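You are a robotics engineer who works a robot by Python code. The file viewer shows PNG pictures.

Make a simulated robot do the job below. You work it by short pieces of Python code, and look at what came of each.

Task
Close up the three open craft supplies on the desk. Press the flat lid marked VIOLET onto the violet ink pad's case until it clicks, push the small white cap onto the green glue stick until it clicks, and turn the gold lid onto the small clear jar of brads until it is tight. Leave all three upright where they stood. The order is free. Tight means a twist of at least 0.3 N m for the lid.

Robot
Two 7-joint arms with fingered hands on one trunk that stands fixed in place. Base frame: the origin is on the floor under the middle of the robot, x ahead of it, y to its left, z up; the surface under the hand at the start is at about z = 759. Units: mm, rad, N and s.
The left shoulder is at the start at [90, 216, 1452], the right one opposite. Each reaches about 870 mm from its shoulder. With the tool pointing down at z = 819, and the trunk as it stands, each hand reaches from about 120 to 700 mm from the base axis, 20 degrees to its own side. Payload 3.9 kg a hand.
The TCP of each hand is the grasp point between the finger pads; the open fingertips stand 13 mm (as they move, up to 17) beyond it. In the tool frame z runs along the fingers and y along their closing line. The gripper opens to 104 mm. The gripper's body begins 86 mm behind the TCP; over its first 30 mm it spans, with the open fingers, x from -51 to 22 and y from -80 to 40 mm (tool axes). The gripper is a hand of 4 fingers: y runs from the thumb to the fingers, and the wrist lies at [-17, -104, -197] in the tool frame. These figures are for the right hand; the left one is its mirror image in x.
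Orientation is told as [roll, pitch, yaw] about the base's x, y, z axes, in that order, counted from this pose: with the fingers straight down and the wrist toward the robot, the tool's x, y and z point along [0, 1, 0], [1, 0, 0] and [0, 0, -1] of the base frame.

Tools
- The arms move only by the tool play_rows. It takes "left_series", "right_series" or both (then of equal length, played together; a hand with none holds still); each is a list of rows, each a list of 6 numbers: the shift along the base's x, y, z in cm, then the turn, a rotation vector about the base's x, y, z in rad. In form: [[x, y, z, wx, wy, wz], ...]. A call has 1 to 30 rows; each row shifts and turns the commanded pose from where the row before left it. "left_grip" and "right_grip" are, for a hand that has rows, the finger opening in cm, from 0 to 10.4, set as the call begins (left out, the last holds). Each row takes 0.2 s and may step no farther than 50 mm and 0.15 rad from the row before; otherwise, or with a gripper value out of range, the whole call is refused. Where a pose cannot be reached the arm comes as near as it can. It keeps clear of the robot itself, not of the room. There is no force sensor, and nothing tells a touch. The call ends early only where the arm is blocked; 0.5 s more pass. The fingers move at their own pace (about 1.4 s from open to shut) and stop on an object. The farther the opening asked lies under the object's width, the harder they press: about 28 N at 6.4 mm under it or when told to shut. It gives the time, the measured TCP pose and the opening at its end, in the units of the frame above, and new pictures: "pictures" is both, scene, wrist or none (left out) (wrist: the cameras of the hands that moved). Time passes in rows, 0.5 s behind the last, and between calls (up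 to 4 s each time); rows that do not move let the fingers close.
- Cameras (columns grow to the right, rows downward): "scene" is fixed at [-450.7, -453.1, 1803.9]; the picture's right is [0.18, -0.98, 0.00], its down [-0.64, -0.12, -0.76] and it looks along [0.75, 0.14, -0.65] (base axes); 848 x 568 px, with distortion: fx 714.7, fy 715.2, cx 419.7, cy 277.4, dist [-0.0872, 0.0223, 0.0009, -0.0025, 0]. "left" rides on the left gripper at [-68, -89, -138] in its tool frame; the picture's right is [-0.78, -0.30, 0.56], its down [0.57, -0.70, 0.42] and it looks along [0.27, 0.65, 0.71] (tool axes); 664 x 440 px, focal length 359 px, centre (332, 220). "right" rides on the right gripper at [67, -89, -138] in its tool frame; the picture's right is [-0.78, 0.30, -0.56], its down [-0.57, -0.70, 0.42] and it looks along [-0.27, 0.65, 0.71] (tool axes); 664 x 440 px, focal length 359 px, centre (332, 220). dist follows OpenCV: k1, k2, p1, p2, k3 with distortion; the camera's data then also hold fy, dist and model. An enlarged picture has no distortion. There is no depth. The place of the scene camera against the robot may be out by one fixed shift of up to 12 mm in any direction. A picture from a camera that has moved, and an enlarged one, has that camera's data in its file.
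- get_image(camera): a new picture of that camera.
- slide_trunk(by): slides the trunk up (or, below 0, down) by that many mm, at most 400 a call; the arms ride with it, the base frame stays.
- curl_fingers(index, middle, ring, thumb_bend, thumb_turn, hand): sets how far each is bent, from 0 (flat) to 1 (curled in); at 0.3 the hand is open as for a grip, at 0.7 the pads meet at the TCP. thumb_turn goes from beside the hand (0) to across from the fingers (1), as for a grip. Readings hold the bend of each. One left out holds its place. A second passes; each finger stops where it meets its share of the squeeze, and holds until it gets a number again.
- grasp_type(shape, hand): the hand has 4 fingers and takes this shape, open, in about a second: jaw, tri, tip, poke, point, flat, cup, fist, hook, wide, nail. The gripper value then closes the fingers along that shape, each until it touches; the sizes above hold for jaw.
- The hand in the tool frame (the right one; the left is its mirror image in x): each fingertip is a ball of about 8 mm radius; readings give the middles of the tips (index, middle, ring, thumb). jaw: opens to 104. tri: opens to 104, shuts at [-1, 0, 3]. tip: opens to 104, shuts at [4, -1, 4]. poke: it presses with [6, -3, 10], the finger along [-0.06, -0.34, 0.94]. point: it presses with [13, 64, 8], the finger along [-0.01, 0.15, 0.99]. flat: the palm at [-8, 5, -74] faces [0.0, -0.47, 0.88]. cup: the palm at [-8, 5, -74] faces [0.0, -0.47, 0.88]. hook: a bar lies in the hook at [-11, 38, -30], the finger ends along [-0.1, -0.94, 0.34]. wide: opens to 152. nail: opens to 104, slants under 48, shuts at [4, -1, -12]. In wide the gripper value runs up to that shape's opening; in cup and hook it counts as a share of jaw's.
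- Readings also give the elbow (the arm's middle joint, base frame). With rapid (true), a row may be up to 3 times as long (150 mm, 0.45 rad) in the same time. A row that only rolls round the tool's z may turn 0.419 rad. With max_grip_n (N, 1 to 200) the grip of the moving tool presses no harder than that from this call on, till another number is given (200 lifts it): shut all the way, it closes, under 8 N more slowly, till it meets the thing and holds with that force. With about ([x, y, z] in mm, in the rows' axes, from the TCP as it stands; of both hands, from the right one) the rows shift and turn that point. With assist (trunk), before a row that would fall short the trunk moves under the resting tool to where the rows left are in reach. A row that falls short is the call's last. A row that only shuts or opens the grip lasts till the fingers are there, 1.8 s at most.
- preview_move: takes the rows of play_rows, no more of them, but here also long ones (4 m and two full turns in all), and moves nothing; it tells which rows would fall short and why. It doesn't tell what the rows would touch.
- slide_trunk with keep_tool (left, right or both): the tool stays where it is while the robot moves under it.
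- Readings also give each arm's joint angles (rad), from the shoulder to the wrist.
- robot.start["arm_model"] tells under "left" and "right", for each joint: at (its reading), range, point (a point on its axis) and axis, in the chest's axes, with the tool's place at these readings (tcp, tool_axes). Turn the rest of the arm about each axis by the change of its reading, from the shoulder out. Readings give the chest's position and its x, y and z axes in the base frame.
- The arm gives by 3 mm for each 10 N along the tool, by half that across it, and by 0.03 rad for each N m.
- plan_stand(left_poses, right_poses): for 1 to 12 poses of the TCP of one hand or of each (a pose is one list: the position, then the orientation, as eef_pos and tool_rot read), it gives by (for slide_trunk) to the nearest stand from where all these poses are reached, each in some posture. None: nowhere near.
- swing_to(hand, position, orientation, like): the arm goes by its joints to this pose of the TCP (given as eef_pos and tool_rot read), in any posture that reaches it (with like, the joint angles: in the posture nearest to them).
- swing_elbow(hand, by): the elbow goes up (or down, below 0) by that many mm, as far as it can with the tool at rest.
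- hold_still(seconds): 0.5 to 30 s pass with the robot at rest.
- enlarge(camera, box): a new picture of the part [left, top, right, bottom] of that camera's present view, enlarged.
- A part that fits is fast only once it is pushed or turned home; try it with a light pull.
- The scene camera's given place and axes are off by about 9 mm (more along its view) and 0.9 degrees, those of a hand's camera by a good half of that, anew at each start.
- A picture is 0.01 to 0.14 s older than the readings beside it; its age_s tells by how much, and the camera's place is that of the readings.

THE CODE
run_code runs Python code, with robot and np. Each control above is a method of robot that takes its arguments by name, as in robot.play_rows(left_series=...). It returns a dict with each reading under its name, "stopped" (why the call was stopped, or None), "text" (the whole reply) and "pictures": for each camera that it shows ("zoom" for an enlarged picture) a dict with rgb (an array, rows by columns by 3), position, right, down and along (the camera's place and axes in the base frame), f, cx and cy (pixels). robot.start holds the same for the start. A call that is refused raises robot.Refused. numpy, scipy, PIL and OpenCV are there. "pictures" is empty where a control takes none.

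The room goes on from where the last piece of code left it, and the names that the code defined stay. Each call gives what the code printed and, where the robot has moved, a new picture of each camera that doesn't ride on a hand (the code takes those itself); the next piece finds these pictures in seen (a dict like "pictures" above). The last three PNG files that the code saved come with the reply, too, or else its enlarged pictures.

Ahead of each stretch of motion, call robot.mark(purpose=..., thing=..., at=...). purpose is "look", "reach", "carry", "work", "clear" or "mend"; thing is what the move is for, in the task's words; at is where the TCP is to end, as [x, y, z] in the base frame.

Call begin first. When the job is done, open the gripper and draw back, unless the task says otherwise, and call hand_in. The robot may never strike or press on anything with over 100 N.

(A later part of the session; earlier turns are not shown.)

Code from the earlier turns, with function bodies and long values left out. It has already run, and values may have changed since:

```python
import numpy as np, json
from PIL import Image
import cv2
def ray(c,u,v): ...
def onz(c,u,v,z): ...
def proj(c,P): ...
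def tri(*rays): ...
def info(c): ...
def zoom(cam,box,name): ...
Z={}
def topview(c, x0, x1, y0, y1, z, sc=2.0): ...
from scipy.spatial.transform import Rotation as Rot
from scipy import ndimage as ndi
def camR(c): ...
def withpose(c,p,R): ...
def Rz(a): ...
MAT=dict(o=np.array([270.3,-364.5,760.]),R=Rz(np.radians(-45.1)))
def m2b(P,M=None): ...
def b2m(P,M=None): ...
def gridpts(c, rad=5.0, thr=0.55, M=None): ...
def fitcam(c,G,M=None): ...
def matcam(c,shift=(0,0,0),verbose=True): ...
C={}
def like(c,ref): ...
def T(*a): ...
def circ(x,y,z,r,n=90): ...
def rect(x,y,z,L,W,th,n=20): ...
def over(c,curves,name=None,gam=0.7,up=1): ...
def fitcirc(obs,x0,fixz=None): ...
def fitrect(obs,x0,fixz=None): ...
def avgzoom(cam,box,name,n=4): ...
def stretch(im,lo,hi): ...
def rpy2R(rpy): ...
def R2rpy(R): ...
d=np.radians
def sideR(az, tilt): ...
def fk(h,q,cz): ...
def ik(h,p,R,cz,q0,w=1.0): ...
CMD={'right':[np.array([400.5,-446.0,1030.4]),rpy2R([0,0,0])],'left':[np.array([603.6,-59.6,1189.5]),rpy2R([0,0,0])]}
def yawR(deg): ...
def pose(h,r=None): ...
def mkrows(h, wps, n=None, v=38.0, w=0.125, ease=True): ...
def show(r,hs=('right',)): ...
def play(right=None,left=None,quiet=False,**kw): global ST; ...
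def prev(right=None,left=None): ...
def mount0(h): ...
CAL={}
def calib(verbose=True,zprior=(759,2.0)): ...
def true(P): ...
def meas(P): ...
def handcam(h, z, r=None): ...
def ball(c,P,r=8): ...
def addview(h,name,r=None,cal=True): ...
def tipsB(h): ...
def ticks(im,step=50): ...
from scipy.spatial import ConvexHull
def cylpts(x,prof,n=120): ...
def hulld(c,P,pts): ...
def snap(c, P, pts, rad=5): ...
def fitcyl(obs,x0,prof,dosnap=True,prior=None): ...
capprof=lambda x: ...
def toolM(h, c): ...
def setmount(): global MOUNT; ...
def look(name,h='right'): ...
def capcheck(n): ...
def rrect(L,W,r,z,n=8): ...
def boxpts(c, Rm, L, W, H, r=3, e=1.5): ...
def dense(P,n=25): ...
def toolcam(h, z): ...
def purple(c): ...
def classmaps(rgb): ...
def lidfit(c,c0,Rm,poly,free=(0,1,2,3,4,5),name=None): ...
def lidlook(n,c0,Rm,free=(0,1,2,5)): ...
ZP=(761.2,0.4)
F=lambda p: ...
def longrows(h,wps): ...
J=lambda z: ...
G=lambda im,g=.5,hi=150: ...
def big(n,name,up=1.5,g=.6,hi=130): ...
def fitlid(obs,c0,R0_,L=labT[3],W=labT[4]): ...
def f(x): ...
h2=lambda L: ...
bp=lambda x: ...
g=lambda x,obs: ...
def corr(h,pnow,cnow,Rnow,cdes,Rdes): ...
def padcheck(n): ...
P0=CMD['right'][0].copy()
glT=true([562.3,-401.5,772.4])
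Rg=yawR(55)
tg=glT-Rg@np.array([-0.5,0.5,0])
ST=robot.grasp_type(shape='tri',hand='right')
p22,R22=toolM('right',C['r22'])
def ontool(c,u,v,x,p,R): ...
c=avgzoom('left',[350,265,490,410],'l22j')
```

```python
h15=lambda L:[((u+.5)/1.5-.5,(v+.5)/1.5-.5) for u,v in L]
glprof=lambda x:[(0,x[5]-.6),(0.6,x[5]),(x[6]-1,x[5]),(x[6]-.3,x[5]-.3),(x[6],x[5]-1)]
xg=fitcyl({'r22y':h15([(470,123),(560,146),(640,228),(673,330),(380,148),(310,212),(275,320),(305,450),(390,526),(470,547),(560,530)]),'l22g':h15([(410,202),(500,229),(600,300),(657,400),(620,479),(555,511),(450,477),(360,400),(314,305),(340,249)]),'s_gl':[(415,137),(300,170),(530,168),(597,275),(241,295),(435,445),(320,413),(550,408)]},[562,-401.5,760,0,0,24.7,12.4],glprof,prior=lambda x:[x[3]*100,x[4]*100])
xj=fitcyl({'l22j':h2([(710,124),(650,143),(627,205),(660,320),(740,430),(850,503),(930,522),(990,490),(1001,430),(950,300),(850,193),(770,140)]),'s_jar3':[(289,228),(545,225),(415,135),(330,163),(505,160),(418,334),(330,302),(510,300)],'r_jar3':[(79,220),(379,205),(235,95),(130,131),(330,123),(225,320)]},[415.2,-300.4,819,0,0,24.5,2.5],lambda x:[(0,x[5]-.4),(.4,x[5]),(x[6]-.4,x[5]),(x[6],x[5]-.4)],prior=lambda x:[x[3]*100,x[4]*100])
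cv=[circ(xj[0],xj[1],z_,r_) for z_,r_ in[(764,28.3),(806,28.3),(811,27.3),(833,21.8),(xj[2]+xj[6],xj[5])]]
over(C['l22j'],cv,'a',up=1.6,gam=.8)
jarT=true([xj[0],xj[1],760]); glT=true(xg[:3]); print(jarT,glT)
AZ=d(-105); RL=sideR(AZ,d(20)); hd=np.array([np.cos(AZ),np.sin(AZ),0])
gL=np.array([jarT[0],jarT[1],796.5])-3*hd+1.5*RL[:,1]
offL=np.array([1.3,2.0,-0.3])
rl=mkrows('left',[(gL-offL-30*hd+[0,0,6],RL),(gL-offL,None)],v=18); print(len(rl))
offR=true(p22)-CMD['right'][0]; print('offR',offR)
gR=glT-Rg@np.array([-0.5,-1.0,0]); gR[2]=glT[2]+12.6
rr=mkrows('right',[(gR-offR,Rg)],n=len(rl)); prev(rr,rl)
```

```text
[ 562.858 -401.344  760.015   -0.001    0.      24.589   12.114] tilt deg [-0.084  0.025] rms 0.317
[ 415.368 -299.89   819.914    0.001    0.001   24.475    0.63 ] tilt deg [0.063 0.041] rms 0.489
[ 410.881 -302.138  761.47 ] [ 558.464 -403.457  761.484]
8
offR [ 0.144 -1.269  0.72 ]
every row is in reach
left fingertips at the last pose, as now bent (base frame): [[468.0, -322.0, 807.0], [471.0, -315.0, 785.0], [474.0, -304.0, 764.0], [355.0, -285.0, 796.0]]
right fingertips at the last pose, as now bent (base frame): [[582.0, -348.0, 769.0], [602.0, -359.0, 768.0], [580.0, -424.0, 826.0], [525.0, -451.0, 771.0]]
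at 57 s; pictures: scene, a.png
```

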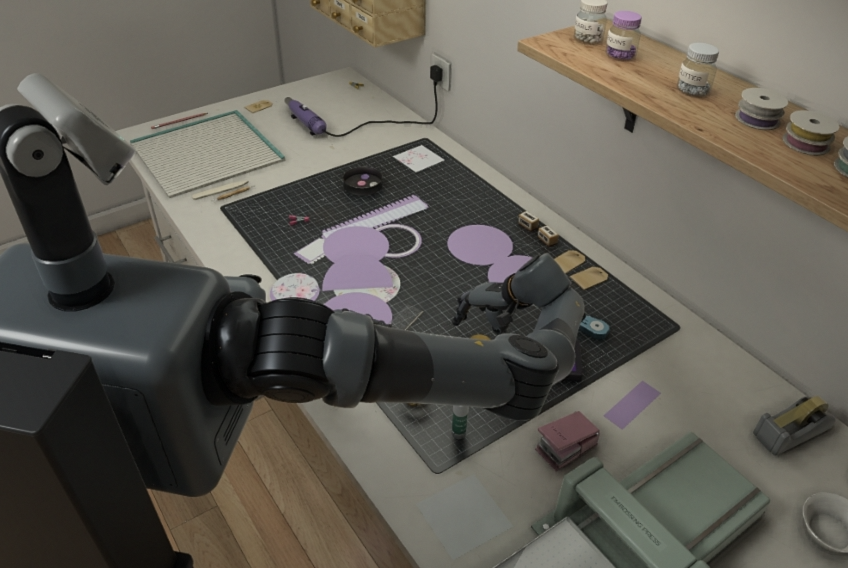

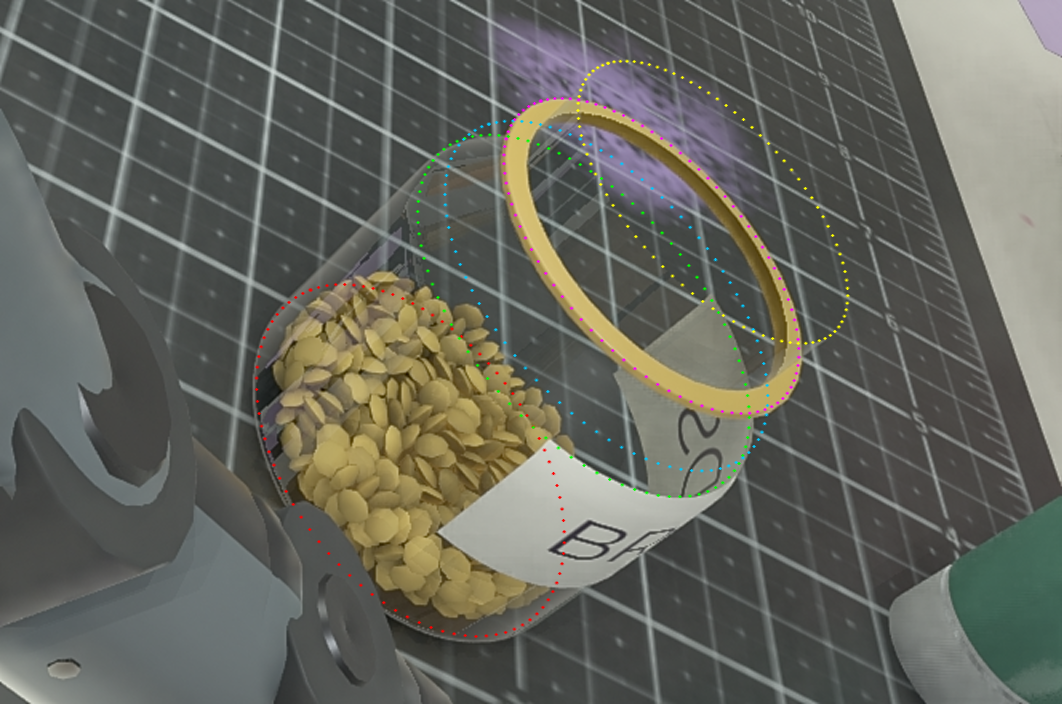

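```python
robot.mark(purpose='reach',thing='jar of brads (left hand) and gold lid (right hand)',at=gL.round().tolist())
ST=robot.grasp_type(shape='tri',hand='left'); print(ST['left_fingertips'])
r=play(rr,rl,right_grip=6.6,left_grip=8.0,pictures='wrist')
p23,R23=look('r23'); pl23,Rl23=look('l23','left')
print('gold lid in right tool',R23.T@(xg[:3]-p23),' jar in left tool',Rl23.T@(np.r_[xj[:2],pl23[2]]-pl23))
over(C['l23'],cv+[ball(C['l23'],meas(t)) for t in tipsB('left')],'a',up=1.6,gam=.7)
over(C['r23'],cylpts(xg,glprof(xg))[1:3]+[ball(C['r23'],meas(t)) for t in tipsB('right')],'b',up=1.6,gam=.7);
```

```text
[[-11.9, 58.8, 2.1], [11.1, 60.1, 4.6], [30.5, -7.3, -49.2], [-0.5, -60.6, 1.5]]
t 59.6 stopped None
right pos [ 558.4 -400.6  774.4] err [-0.1  0.5  1. ] rot err [ 0.001 -0.004 -0.003] gap 67.4 
  tips [[10.1, 41.1, 4.1], [-10.9, 39.9, 3.9], [-29.8, -7.2, -53.9], [-0.1, -42.3, 2.9]] 
  q [0.447, 1.08, -0.749, 0.955, -1.038, 0.944, 1.621] elbow [195.4, -460.3, 1085.6] chest z 1210.4
left pos [ 412.  -299.8  797.5] err [0.2 1.8 0.7] rot err [-0.002 -0.003 -0.003] gap 81.3 
  tips [[-10.7, 47.5, 4.2], [11.8, 47.9, 4.0], [30.4, -6.9, -53.5], [-0.3, -47.5, 2.5]] 
  q [0.702, 0.131, -1.281, 1.105, -2.602, -0.063, -1.585] elbow [272.3, 209.7, 991.4] chest z 1210.4
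50 med err 0.11 dp [0.4 1.5 0.8] drot deg [ 0.   -0.01 -0.01]
tool(true) [ 559.469 -400.843  774.274] minus cmd [0.985 0.239 0.91 ]
40 med err 0.13 dp [-0.4  0.7  0.5] drot deg [-0.03 -0.03  0.02]
tool(true) [ 411.555 -299.209  796.347] minus cmd [-0.251  2.419 -0.453]
gold lid in right tool [-0.65  -2.769 12.78 ]  jar in left tool [-1.03   0.118  2.821]
at 60 s; pictures: scene, a.png, b.png
```

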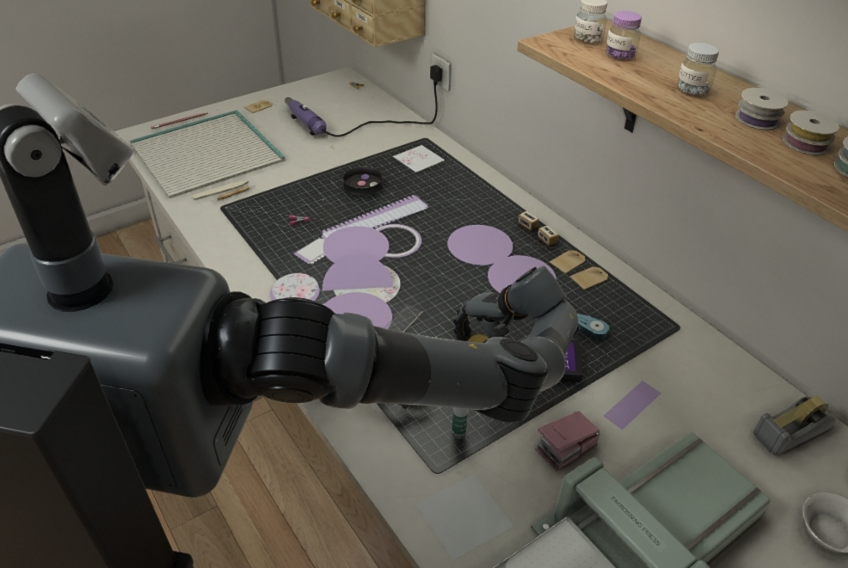

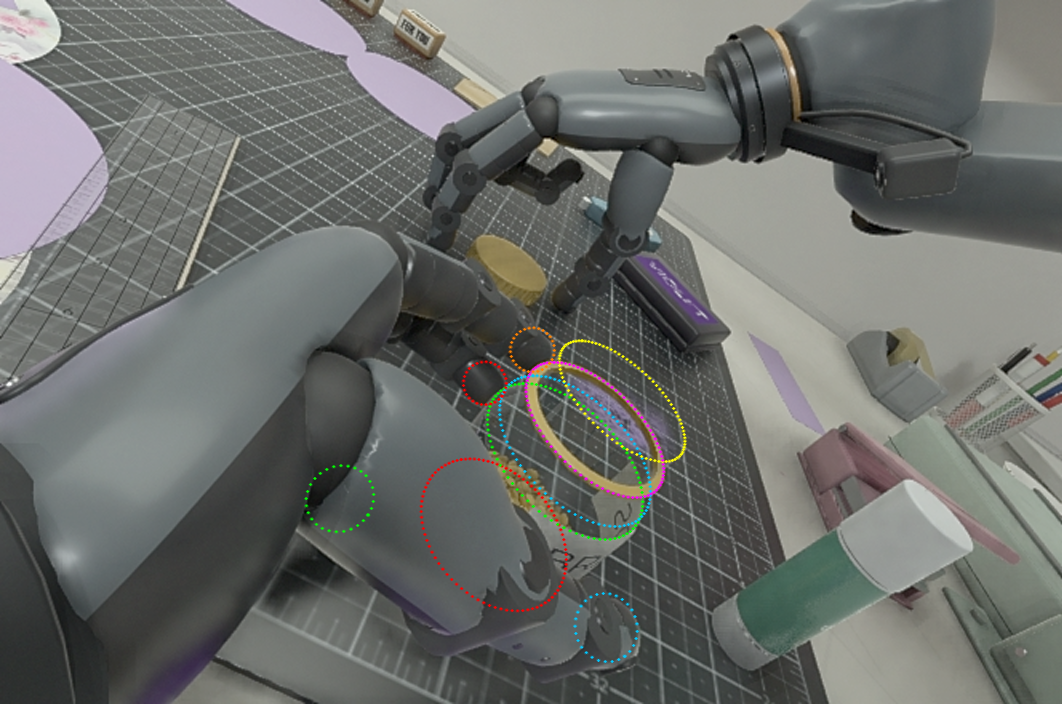

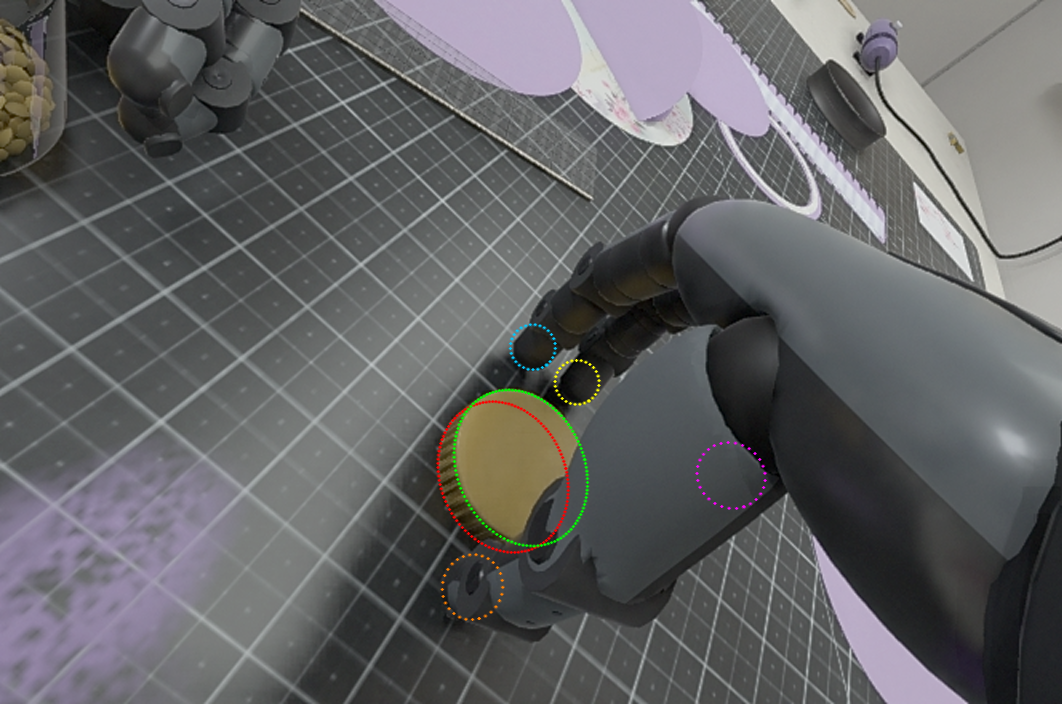

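```python
dr=R23@np.array([0,-1.3,0.5])/10; dl=Rl23[:,1]*0.1
r=play([[*dr,0,0,0]]+[[0]*6]*3,[[*dl,0,0,0]]+[[0]*6]*3,right_grip=0.0,left_grip=0.0)
p24,R24=look('r24'); pl24,Rl24=look('l24','left')
print(ST['left_bend'],ST['right_bend'])
over(C['l24'],cv+cylpts(xg,glprof(xg))[1:3],'a',up=1.6,gam=.7)
over(C['r24'],cylpts(xg,glprof(xg))[1:3]+cv,'b',up=1.6,gam=.7);
```

```text
t 60.9 stopped None
right pos [ 557.7 -402.3  776.5] err [-0.  -0.2  3.6] rot err [ 0.004 -0.005 -0.005] gap 47.5 
  tips [[10.4, 32.0, 3.8], [-10.8, 25.2, 3.3], [-29.8, -7.2, -53.9], [-0.6, -36.1, 3.4]] 
  q [0.443, 1.084, -0.745, 0.955, -1.035, 0.946, 1.62] elbow [194.0, -461.0, 1090.3] chest z 1210.3
left pos [ 413.  -299.5  796.2] err [ 0.2  2.4 -0.6] rot err [-0.001 -0.001 -0.003] gap 55.9 
  tips [[-9.9, 33.2, 3.5], [10.8, 31.4, 4.1], [30.4, -6.9, -53.5], [-0.3, -38.8, 3.0]] 
  q [0.705, 0.129, -1.281, 1.101, -2.602, -0.063, -1.583] elbow [270.5, 208.7, 993.4] chest z 1210.3
49 med err 0.1 dp [0.7 0.9 0.3] drot deg [-0.05 -0.13  0.13]
tool(true) [ 558.79  -402.464  774.55 ] minus cmd [ 1.053 -0.321  1.691]
41 med err 0.13 dp [-0.3  0.9 -0.7] drot deg [-0.07 -0.01  0.02]
tool(true) [ 412.934 -299.67   796.5  ] minus cmd [ 0.163  2.221 -0.301]
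[0.5, 0.51, 0.95, 0.46, 0.99] [0.51, 0.57, 0.95, 0.49, 1.0]
at 61 s; pictures: scene, a.png, b.png
```

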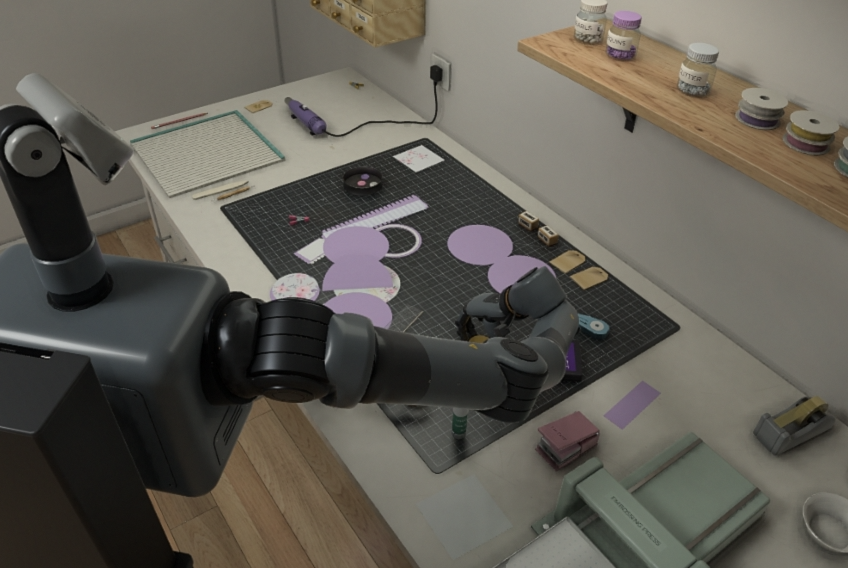

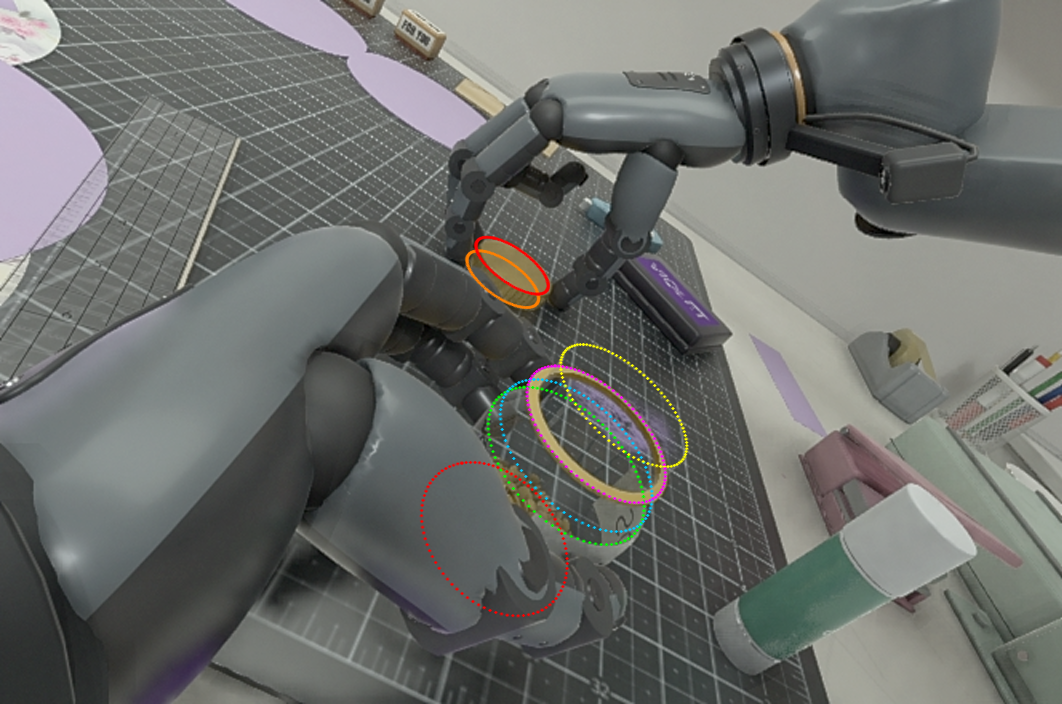

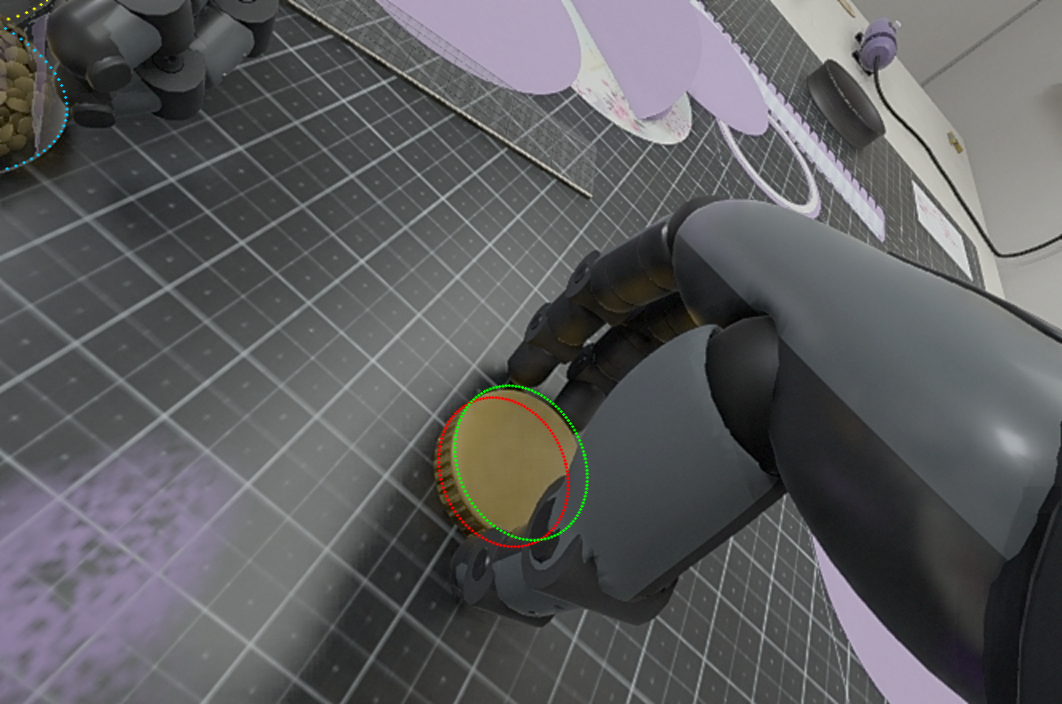

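```python
r=play([[0,0,0.15,0,0,0],[0]*6,[0]*6],right_grip=0.0)
p25,R25=look('r25'); print(ST['right_bend'])
c=avgzoom('right',[250,200,410,390],'r25y'); C['r25y']=like(c,C['r25']); big('r25y','a',1.6,g=.6,hi=160)
look('l25','left'); c=avgzoom('left',[270,120,390,210],'l25y'); C['l25y']=like(c,C['l25']); big('l25y','b',1.6,g=.6,hi=160)
```

```text
t 62.0 stopped None
right pos [ 557.7 -402.5  776.5] err [-0.  -0.4  2.1] rot err [ 0.004 -0.005 -0.005] gap 39.1 
  tips [[8.6, 24.8, 3.7], [-11.1, 23.0, 3.3], [-29.9, -7.7, -57.5], [0.4, -32.6, 3.4]] 
  q [0.443, 1.086, -0.745, 0.956, -1.035, 0.948, 1.62] elbow [193.1, -461.7, 1089.2] chest z 1210.7
51 med err 0.11 dp [0.6 0.7 0.3] drot deg [-0.04 -0.13  0.12]
tool(true) [ 558.701 -402.841  774.654] minus cmd [ 0.964 -0.698  0.295]
[0.57, 0.58, 0.97, 0.55, 1.0]
40 med err 0.12 dp [-0.4  0.7 -0.6] drot deg [-0.06 -0.01  0.04]
tool(true) [ 412.957 -300.037  796.585] minus cmd [ 0.186  1.855 -0.216]
at 62 s; pictures: scene, a.png, b.png
```

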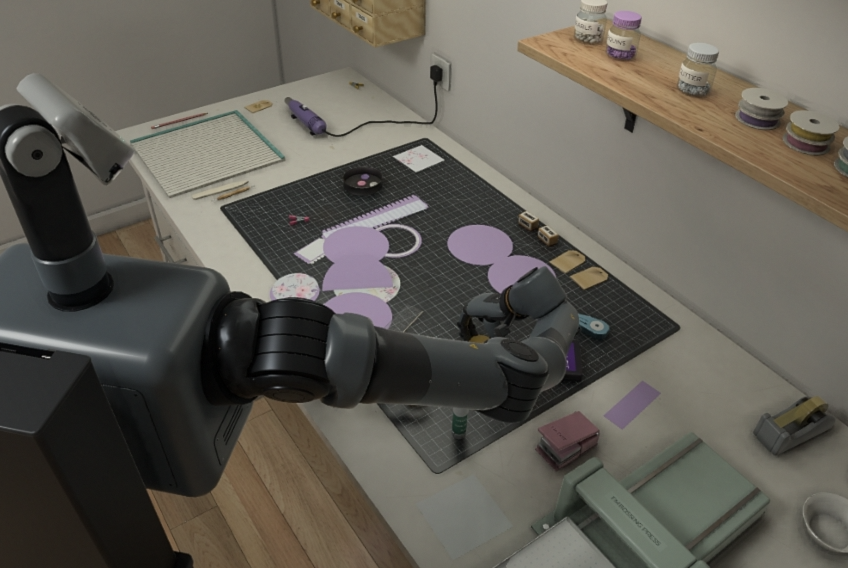

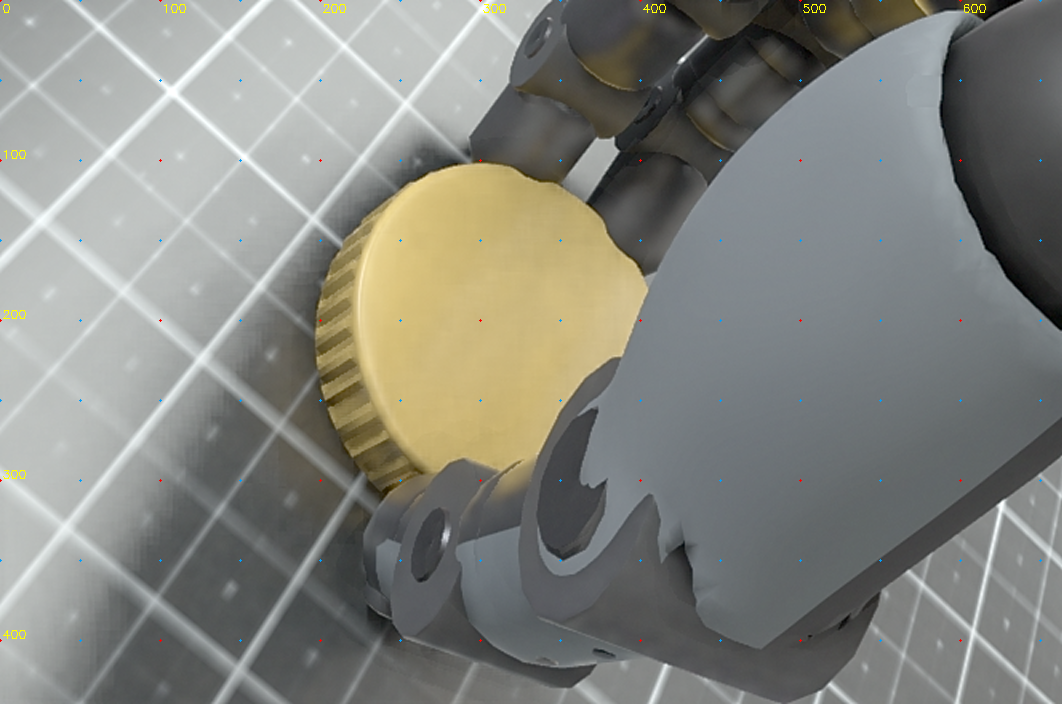

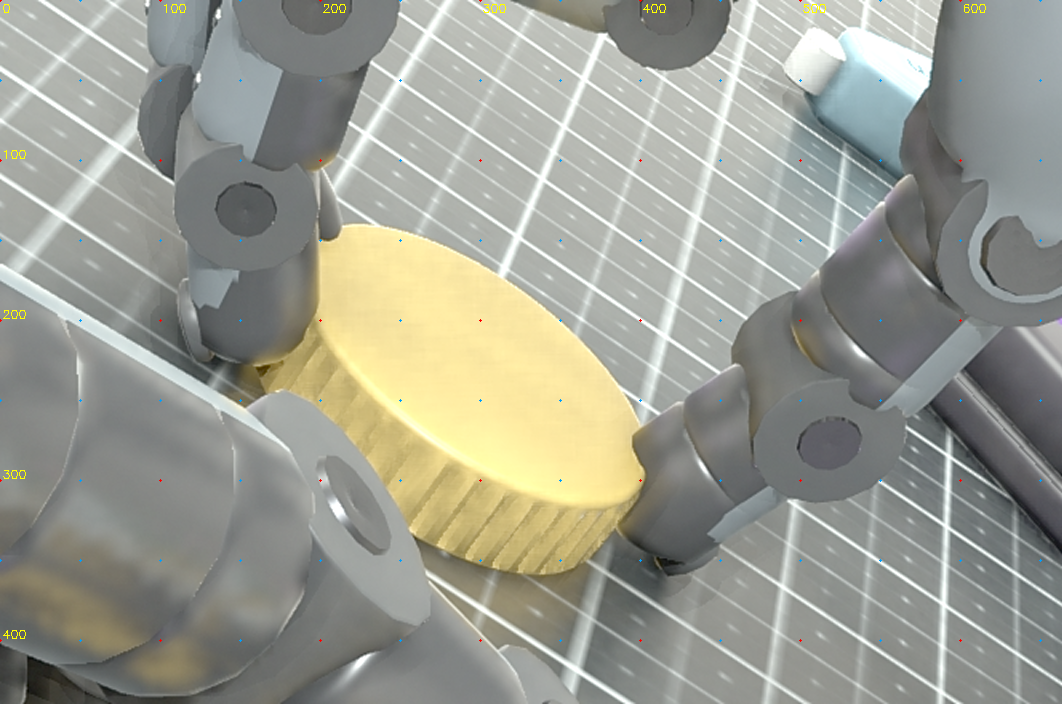

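```python
P0=CMD['right'][0].copy()
R1=yawR(108); hv=np.array([jarT[0],jarT[1],856.])-R1@np.array([0,-3.3,0])
wps=[(P0+[-4,2,35],yawR(58)),([500,-365,868],yawR(80)),([hv[0]+18,hv[1]-12,872],yawR(104)),(hv,R1)]
rr=mkrows('right',wps,v=32); print(len(rr)); prev(rr)
q=np.array(ST['right_joint angles'])
for y in (80,108,90,60,30,0,-30,-60,-70):
    q,e=ik('right',np.r_[jarT[:2],837],yawR(y),1210,q); print(y,q,round(e,1),fk('right',q,1210)[2][3].round())
```

```text
10
every row is in reach
right fingertips at the last pose, as now bent (base frame): [[394.0, -279.0, 851.0], [414.0, -273.0, 852.0], [441.0, -297.0, 912.0], [421.0, -331.0, 852.0]]
80 [ 0.105  1.475 -0.637  1.727 -1.008  0.905  1.582] 0.0 [ 110. -508. 1168.]
108 [ 0.321  1.346 -0.737  1.571 -1.112  1.279  1.265] 0.0 [ 149. -495. 1142.]
90 [ 0.187  1.43  -0.676  1.668 -1.035  1.044  1.464] 0.0 [ 123. -504. 1158.]
60 [-0.001  1.597 -0.639  1.857 -0.953  0.584  1.832] 0.0 [  94. -512. 1200.]
30 [ 0.009  1.733 -0.676  2.008 -1.503  0.262  2.864] 0.0 [  94. -511. 1239.]
0 [ 0.236  1.747 -1.138  2.358  0.017 -0.661  1.691] 0.0 [ 102. -511. 1239.]
-30 [ 0.269  1.562 -1.119  2.415  0.155 -1.2    1.967] 0.0 [ 119. -509. 1189.]
-60 [ 0.329  1.323 -1.065  2.366  0.352 -1.673  2.274] 0.0 [ 147. -492. 1128.]
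-70 [ 0.343  1.246 -1.032  2.331  0.428 -1.802  2.388] 0.0 [ 156. -484. 1110.]
at 62 s; pictures: scene
```

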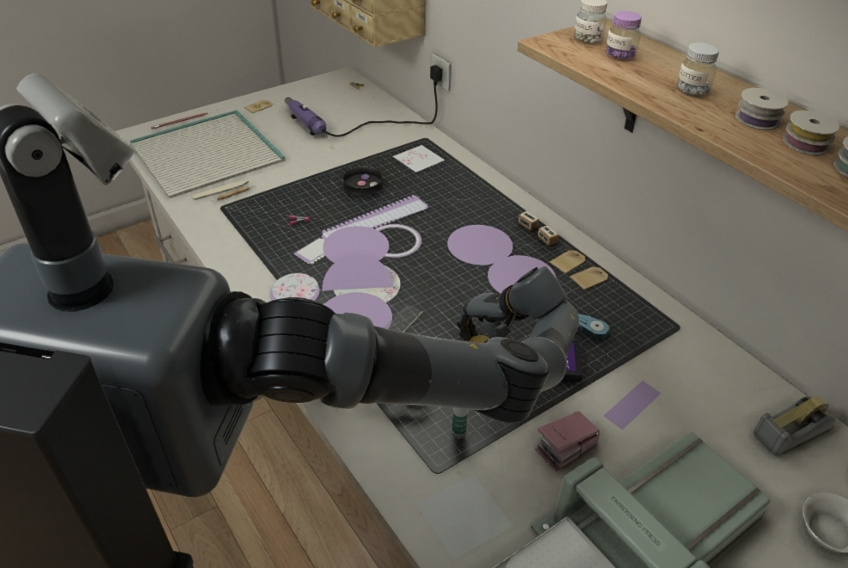

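```python
robot.mark(purpose='carry',thing='gold lid',at=[round(jarT[0]),round(jarT[1]),840])
r=play(rr)
p26,R26=look('r26'); pl26,Rl26=look('l26','left')
Image.fromarray(np.hstack([G(Z['r26']['rgb'].astype(float),.7,200),G(Z['l26']['rgb'].astype(float),.7,200)])).save('c.png')
c=avgzoom('right',[220,200,410,400],'r26y'); C['r26y']=like(c,C['r26']); big('r26y','a',2,g=.6,hi=160)
c=avgzoom('left',[310,160,510,360],'l26y'); C['l26y']=like(c,C['l26']); big('l26y','b',2,g=.6,hi=160)
```

```text
t 64.4 stopped None
right pos [ 409.2 -298.2  855.2] err [-0.7  0.8 -0.8] rot err [ 0.004 -0.001  0.003] gap 35.7 
  tips [[8.6, 24.8, 3.7], [-11.7, 23.8, 4.3], [-29.5, -4.4, -63.9], [-0.6, -32.6, 3.1]] 
  q [0.328, 1.379, -0.726, 1.611, -1.089, 1.285, 1.288] elbow [147.8, -497.1, 1153.0] chest z 1210.8
11 med err 0.05 dp [ 0.5  0.3 -0.2] drot deg [-0.07  0.06 -0.01]
tool(true) [ 409.739 -299.572  854.109] minus cmd [-0.123 -0.573 -1.891]
39 med err 0.13 dp [-0.4  0.7 -0.7] drot deg [-0.07 -0.01  0.03]
tool(true) [ 413.298 -300.08   796.48 ] minus cmd [ 0.527  1.812 -0.321]
at 64 s; pictures: scene, c.png, a.png, b.png
```

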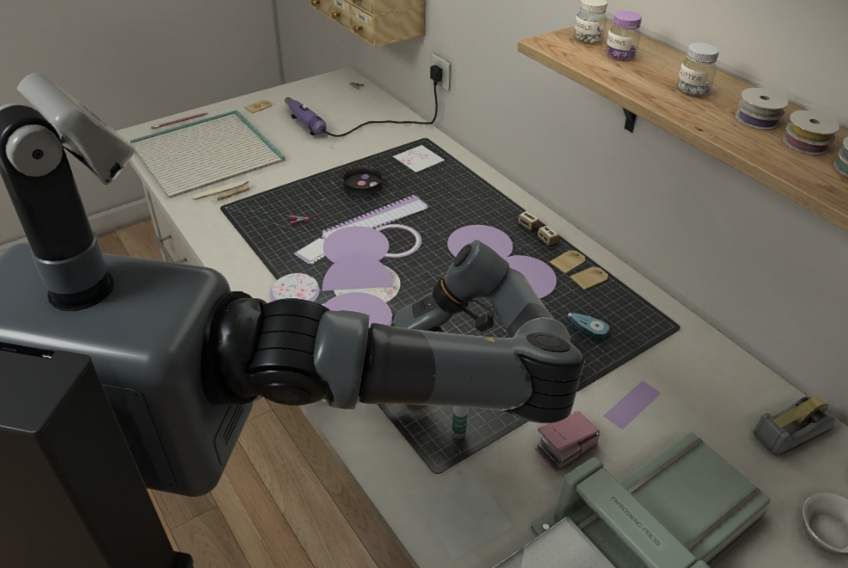

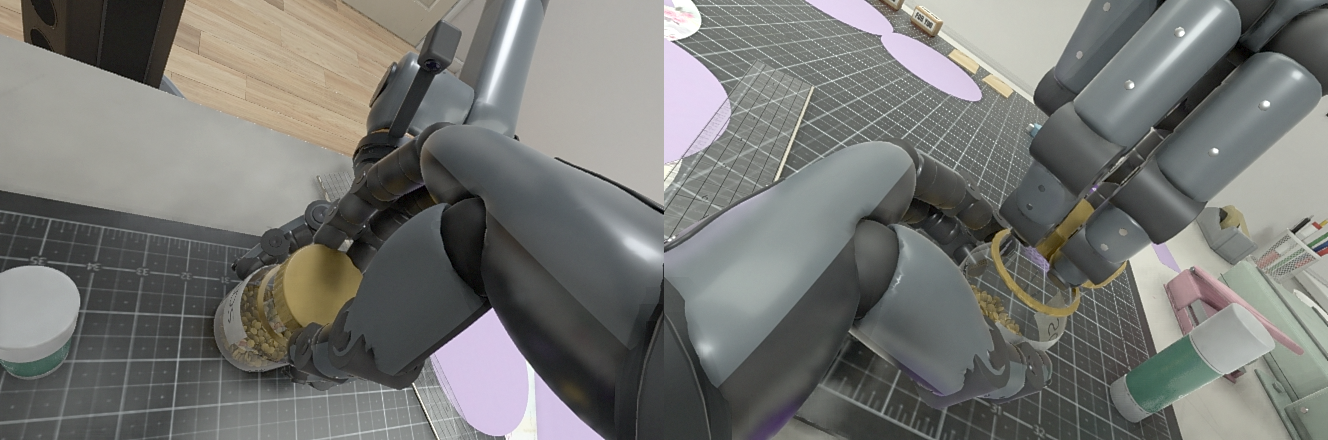

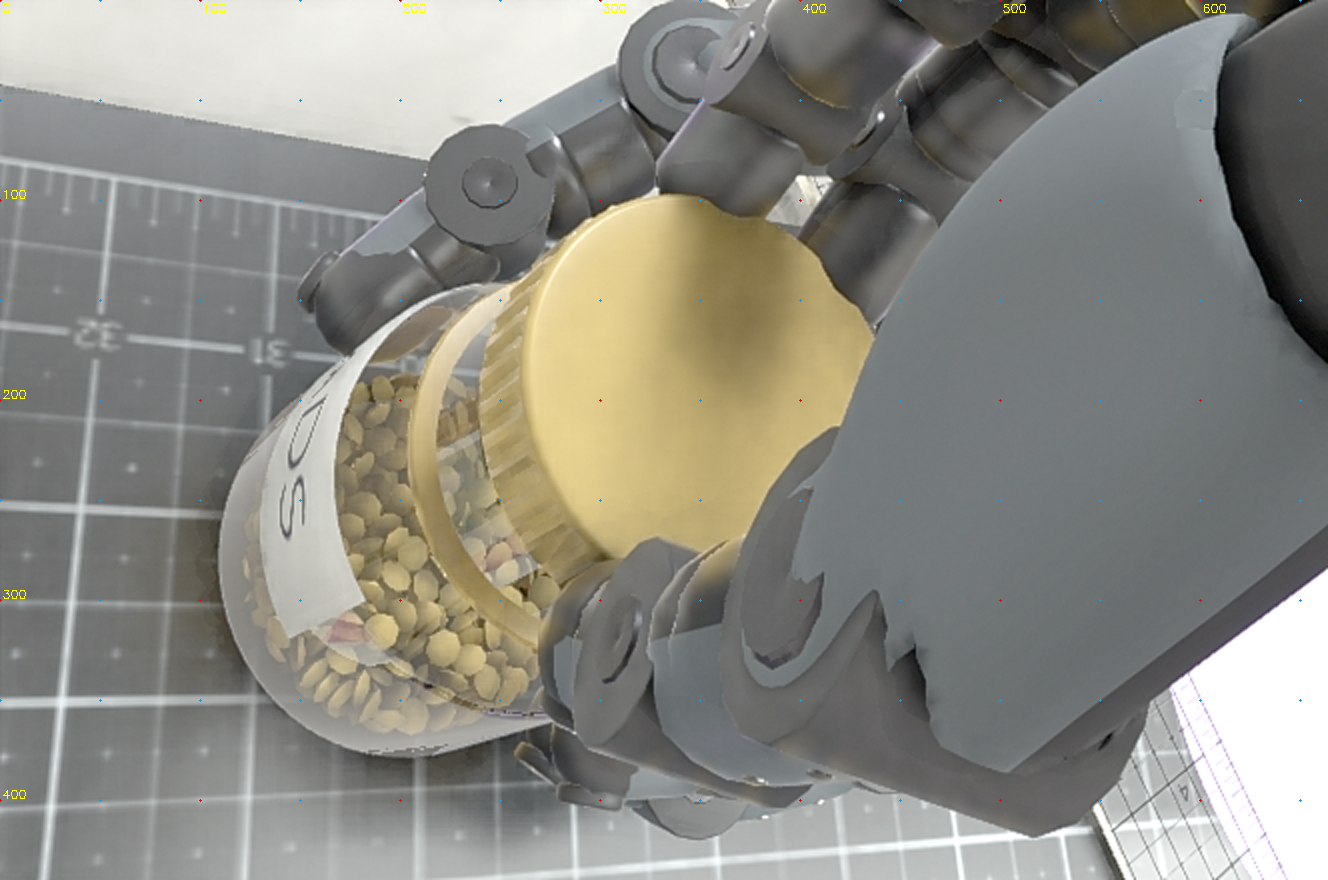

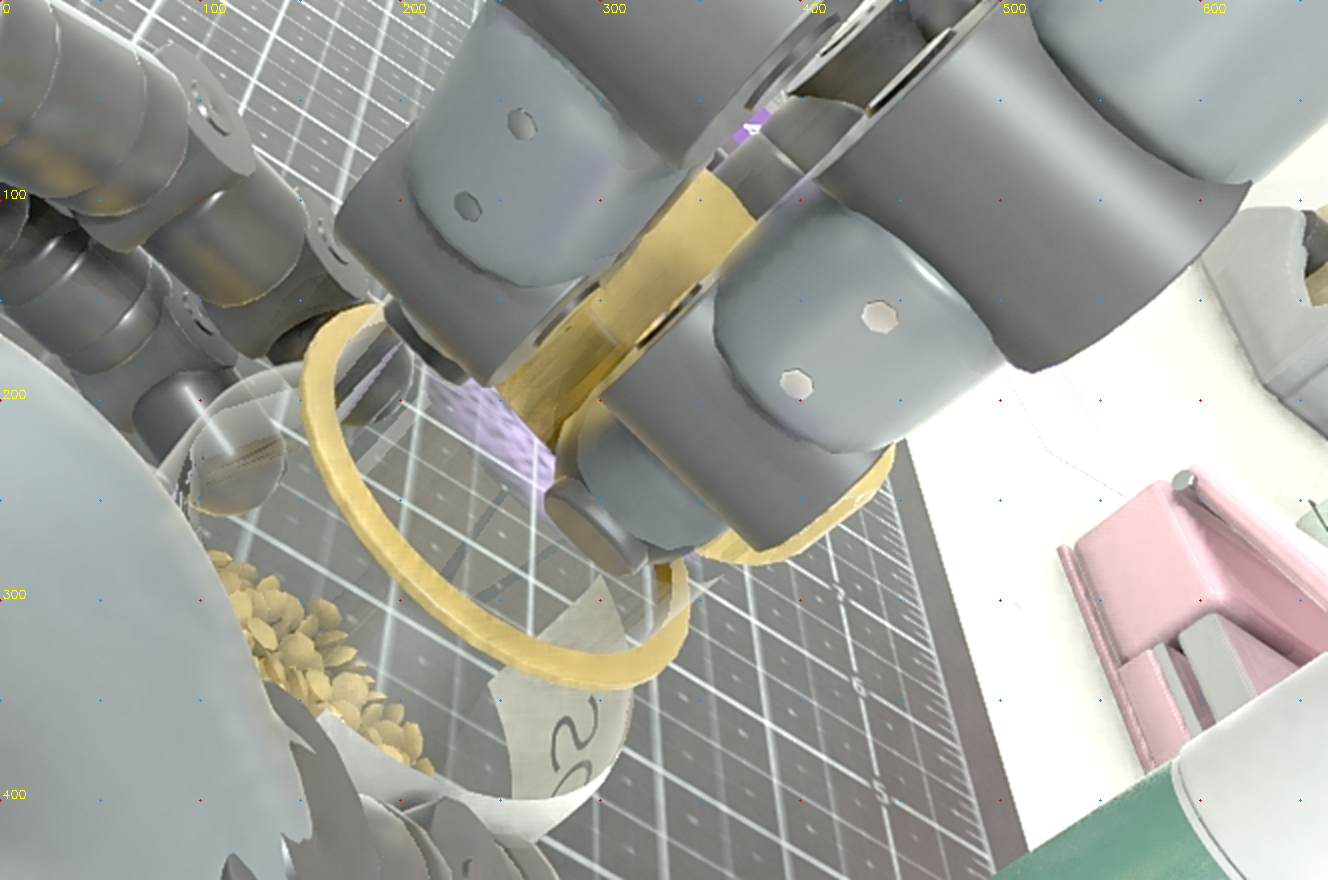

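```python
glp=lambda x:[(0,24.0),(0.6,24.6),(11.1,24.6),(11.8,24.3),(12.1,23.6)]
xl=fitcyl({'r26y':h2([(670,194),(620,204),(560,243),(515,290),(488,345),(480,390),(488,465),(520,540),(555,582),(785,230),(865,318)]),'l26y':h2([(750,565),(705,552),(790,557),(850,515),(892,460),(715,173),(750,212),(505,398),(545,442)])},[415,-300,840,0,0],glp)
rgp=lambda x:[(0,x[5]-.3),(.3,x[5]),(2.0,x[5]),(2.3,x[5]-.3)]
xr=fitcyl({'r26y':h2([(408,440),(418,380),(450,325),(490,295),(420,525),(460,595),(520,640)]),'l26y':h2([(301,385),(315,335),(365,304),(315,470),(380,570),(470,645),(600,689),(665,665),(689,615)])},[415,-300,819,0,0,24.4],rgp)
xr0=fitcyl({'l22j':h2([(710,124),(650,143),(627,205),(660,320),(740,430),(850,503),(930,522),(990,490),(1001,430),(950,300),(850,193),(770,140)]),'s_jar3':[(289,228),(545,225),(415,135),(330,163),(505,160),(418,334),(330,302),(510,300)],'r_jar3':[(79,220),(379,205),(235,95),(130,131),(330,123),(225,320)]},[415,-300,819,0,0,24.4],rgp)
cv=[cylpts(xl,glp(0))[i] for i in(1,2)]+[cylpts(xr,rgp(xr))[2]]+[circ(xj[0],xj[1],z_,r_) for z_,r_ in[(764,28.3),(806,28.3)]]
over(C['r26y'],cv,'a',up=1.6,gam=.6);over(C['l26y'],cv,'b',up=1.6,gam=.6)
print('lid bottom in tool',R26.T@(xl[:3]-p26))
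```

```text
[ 415.708 -299.714  839.887    0.017   -0.034] tilt deg [ 0.969 -1.944] rms 0.5
[ 415.197 -299.202  819.523   -0.013   -0.014   24.158] tilt deg [-0.732 -0.78 ] rms 0.303
[ 415.385 -299.877  818.976    0.032    0.018   24.281] tilt deg [1.859 1.005] rms 0.538
lid bottom in tool [-0.65  -2.767 12.746]
at 64 s; pictures: a.png, b.png
```

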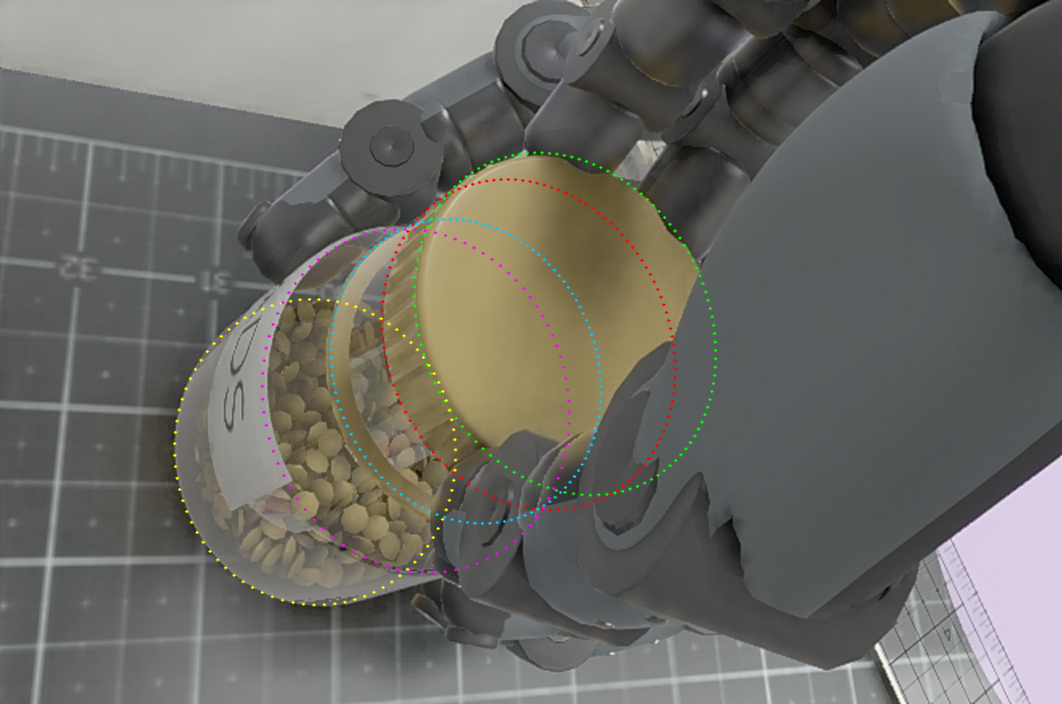

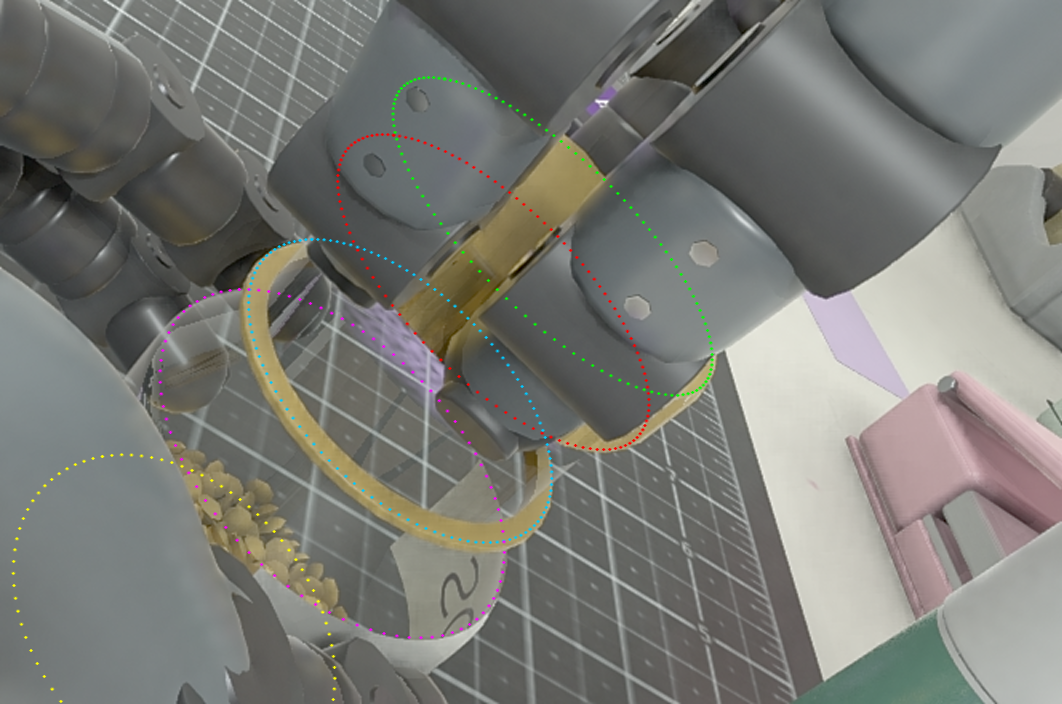

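```python
def goldness(c):
    im=ndi.gaussian_filter(c['rgb'].astype(float),(.7,.7,0)); return (im[...,0]-im[...,2])/(im.mean(2)+8)
def goldsnap(c,P,pts,rad=6):
    H=ConvexHull(proj(c,P)); g=goldness(c); out=[]
    for q in np.array(pts,float):
        nrm=H.equations[(H.equations[:,:2]@q+H.equations[:,2]).argmax(),:2]; t=np.arange(-rad,rad+.1,.25)
        pr=ndi.map_coordinates(g,[q[1]+t*nrm[1],q[0]+t*nrm[0]],order=1); out.append(q+nrm*t[np.gradient(pr).argmin()])
    return np.array(out)
obs={'r26y':h2([(670,194),(645,197),(620,204),(590,220),(560,243),(535,268),(515,290),(497,320),(488,345),(480,390),(482,430),(488,465),(500,502),(520,540),(555,582),(785,230),(865,318)]),'l26y':h2([(750,565),(725,561),(705,552),(790,557),(820,538),(850,515),(878,488),(892,460),(715,173),(735,193),(750,212),(505,398),(525,421),(545,442)])}
P=np.concatenate(cylpts(xl,glp(0))); obs={n:goldsnap(C[n],P,p,3) for n,p in obs.items()}
for dr_ in (0,):
    glp2=lambda x:[(0,x[5]-.3),(0.3,x[5]),(x[6]-1.2,x[5]),(x[6]-.35,x[5]-.35),(x[6],x[5]-1.2)]
    xl2=fitcyl(obs,np.r_[xl,24.6,12.1],glp2,dosnap=False,prior=lambda x:[(x[5]-24.6)*2,(x[6]-12.1)*1])
    P=np.concatenate(cylpts(xl2,glp2(xl2))); [print(n,hulld(C[n],P,p).round(2)) for n,p in obs.items()]
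print('tool tilt',Rot.from_matrix(R26@(MAT['R']@CAL['M']['R'].T@yawR(108)).T).as_rotvec(), 'at grasp',Rot.from_matrix(R25@(MAT['R']@CAL['M']['R'].T@yawR(55)).T).as_rotvec())
q=np.array(ST['right_joint angles']); 
for y in np.arange(108,-66,-3):
    q2,e=ik('right',np.r_[jarT[:2],837],yawR(y),1210,q,w=0.3); dq=np.abs(q2-q).max(); q=q2
    if y%12==0: print(y,q,round(e,1),round(dq/d(3),1),fk('right',q,1210)[2][3].round())
```

```text
[ 415.738 -299.859  840.285    0.021   -0.06    24.535   12.002] tilt deg [ 1.225 -3.465] rms 0.315
r26y [ 0.04 -0.52 -0.12  0.11 -0.42  0.09 -0.38 -0.47 -0.66 -0.63 -0.18  0.21  0.13 -0.14  0.17 -0.31  0.12]
l26y [ 0.24  0.32  0.29  0.53  0.39  0.23  0.28  0.56  0.04  0.06 -0.33  0.09 -0.14 -0.2 ]
tool tilt [ 0.003 -0.001  0.001] at grasp [ 0.003 -0.004 -0.003]
108 [ 0.326  1.349 -0.745  1.571 -1.107  1.276  1.263] 0.0 0.8 [ 150. -496. 1143.]
96 [ 0.236  1.404 -0.703  1.634 -1.054  1.123  1.395] 0.0 0.8 [ 132. -502. 1153.]
84 [ 0.145  1.462 -0.665  1.704 -1.01   0.957  1.53 ] 0.0 0.8 [ 116. -507. 1165.]
72 [ 0.058  1.524 -0.635  1.779 -0.976  0.778  1.673] 0.0 0.9 [ 102. -510. 1181.]
60 [-0.011  1.591 -0.625  1.855 -0.963  0.59   1.839] 0.0 0.9 [  93. -512. 1198.]
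48 [-0.033  1.663 -0.657  1.929 -0.996  0.402  2.058] 0.0 1.2 [  91. -513. 1218.]
36 [ 0.059  1.736 -0.775  1.99  -1.197  0.247  2.464] 0.0 2.6 [  96. -511. 1239.]
24 [ 1.687  1.738 -2.536  2.015 -1.429 -0.007  2.972] 9.3 0.6 [ 148. -493. 1299.]
12 [ 1.538  1.759 -2.536  2.24  -0.342 -0.398  1.958] 0.0 1.0 [ 139. -497. 1289.]
0 [ 1.525  1.722 -2.534  2.307 -0.223 -0.606  2.034] 0.0 1.0 [ 149. -496. 1287.]
-12 [ 1.514  1.664 -2.519  2.357 -0.106 -0.805  2.15 ] 0.0 0.9 [ 166. -492. 1284.]
-24 [ 1.504  1.593 -2.486  2.393  0.03  -0.987  2.284] 0.0 0.8 [ 186. -487. 1281.]
-36 [ 1.497  1.517 -2.437  2.414  0.189 -1.144  2.427] 0.0 0.8 [ 207. -479. 1277.]
-48 [ 1.492  1.443 -2.375  2.418  0.37  -1.272  2.574] 0.0 0.9 [ 228. -470. 1273.]
-60 [ 1.488  1.377 -2.302  2.406  0.563 -1.37   2.719] 0.0 0.9 [ 245. -460. 1269.]
at 64 s; pictures: none, as the robot has not moved
```

```python
h16=lambda L:[((u+.5)/1.6-.5,(v+.5)/1.6-.5) for u,v in L]
obs={'r25y':h16([(485,163),(440,170),(400,190),(360,220),(335,255),(320,295),(316,340),(322,385),(345,440),(378,486),(575,192),(640,272)]),'l25y':h16([(360,224),(420,236),(500,275),(570,330),(620,390),(600,547),(570,570),(530,574),(470,562),(425,541),(265,385)])}
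x25=fitcyl(obs,np.r_[xg[:3],0,0,24.6,12.1],glp2,dosnap=True,prior=lambda x:[(x[5]-24.6)*2,(x[6]-12.1)*1])
P=np.concatenate(cylpts(x25,glp2(x25))); [print(n,hulld(C[n],P,p).round(2)) for n,p in obs.items()]
b25=R25.T@(x25[:3]-p25); ax25=R25.T@Rot.from_rotvec([x25[3],x25[4],0]).as_matrix()[:,2]
print('in tool',b25,ax25,' now if unmoved',p26+R26@b25,R26@ax25)
def warp(c,cto,R=None):
    # view c resampled to the intrinsics of cto (same camera mount)
    H,W=cto['rgb'].shape[:2]; U,V=np.meshgrid(np.arange(W),np.arange(H))
    return cv2.remap(c['rgb'].astype(np.float32),((U-cto['cx'])/cto['f']*c['f']+c['cx']).astype(np.float32),((V-cto['cy'])/cto['f']*c['f']+c['cy']).astype(np.float32),cv2.INTER_CUBIC)
a=dict(C['r26y']); a['rgb']=warp(C['r25y'],C['r26y']); ga=goldness(a); gb=goldness(C['r26y'])
im=np.stack([ga,gb,gb],-1); Image.fromarray(cv2.resize((np.clip(im/1.0,0,1)*255).astype(np.uint8),None,fx=1.8,fy=1.8)).save('a.png')
over(C['l25y'],[cylpts(x25,glp2(x25))[i] for i in(1,2)],'b',up=1.6,gam=.6);
```

```text
[ 561.367 -403.858  760.475   -0.017   -0.009   24.625   12.042] tilt deg [-0.969 -0.517] rms 0.266
r25y [ 0.15  0.02  0.28  0.5   0.14  0.01 -0.17 -0.27 -0.51 -0.4   0.51  0.05]
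l25y [-0.18 -0.05  0.03 -0.1  -0.33  0.59  0.43  0.32  0.37  0.17 -0.51]
in tool [-0.375 -3.612 12.693] [ 0.016  0.013 -1.   ]  now if unmoved [ 415.708 -300.603  839.936] [-0.02   0.005  1.   ]
at 64 s; pictures: a.png, b.png
```

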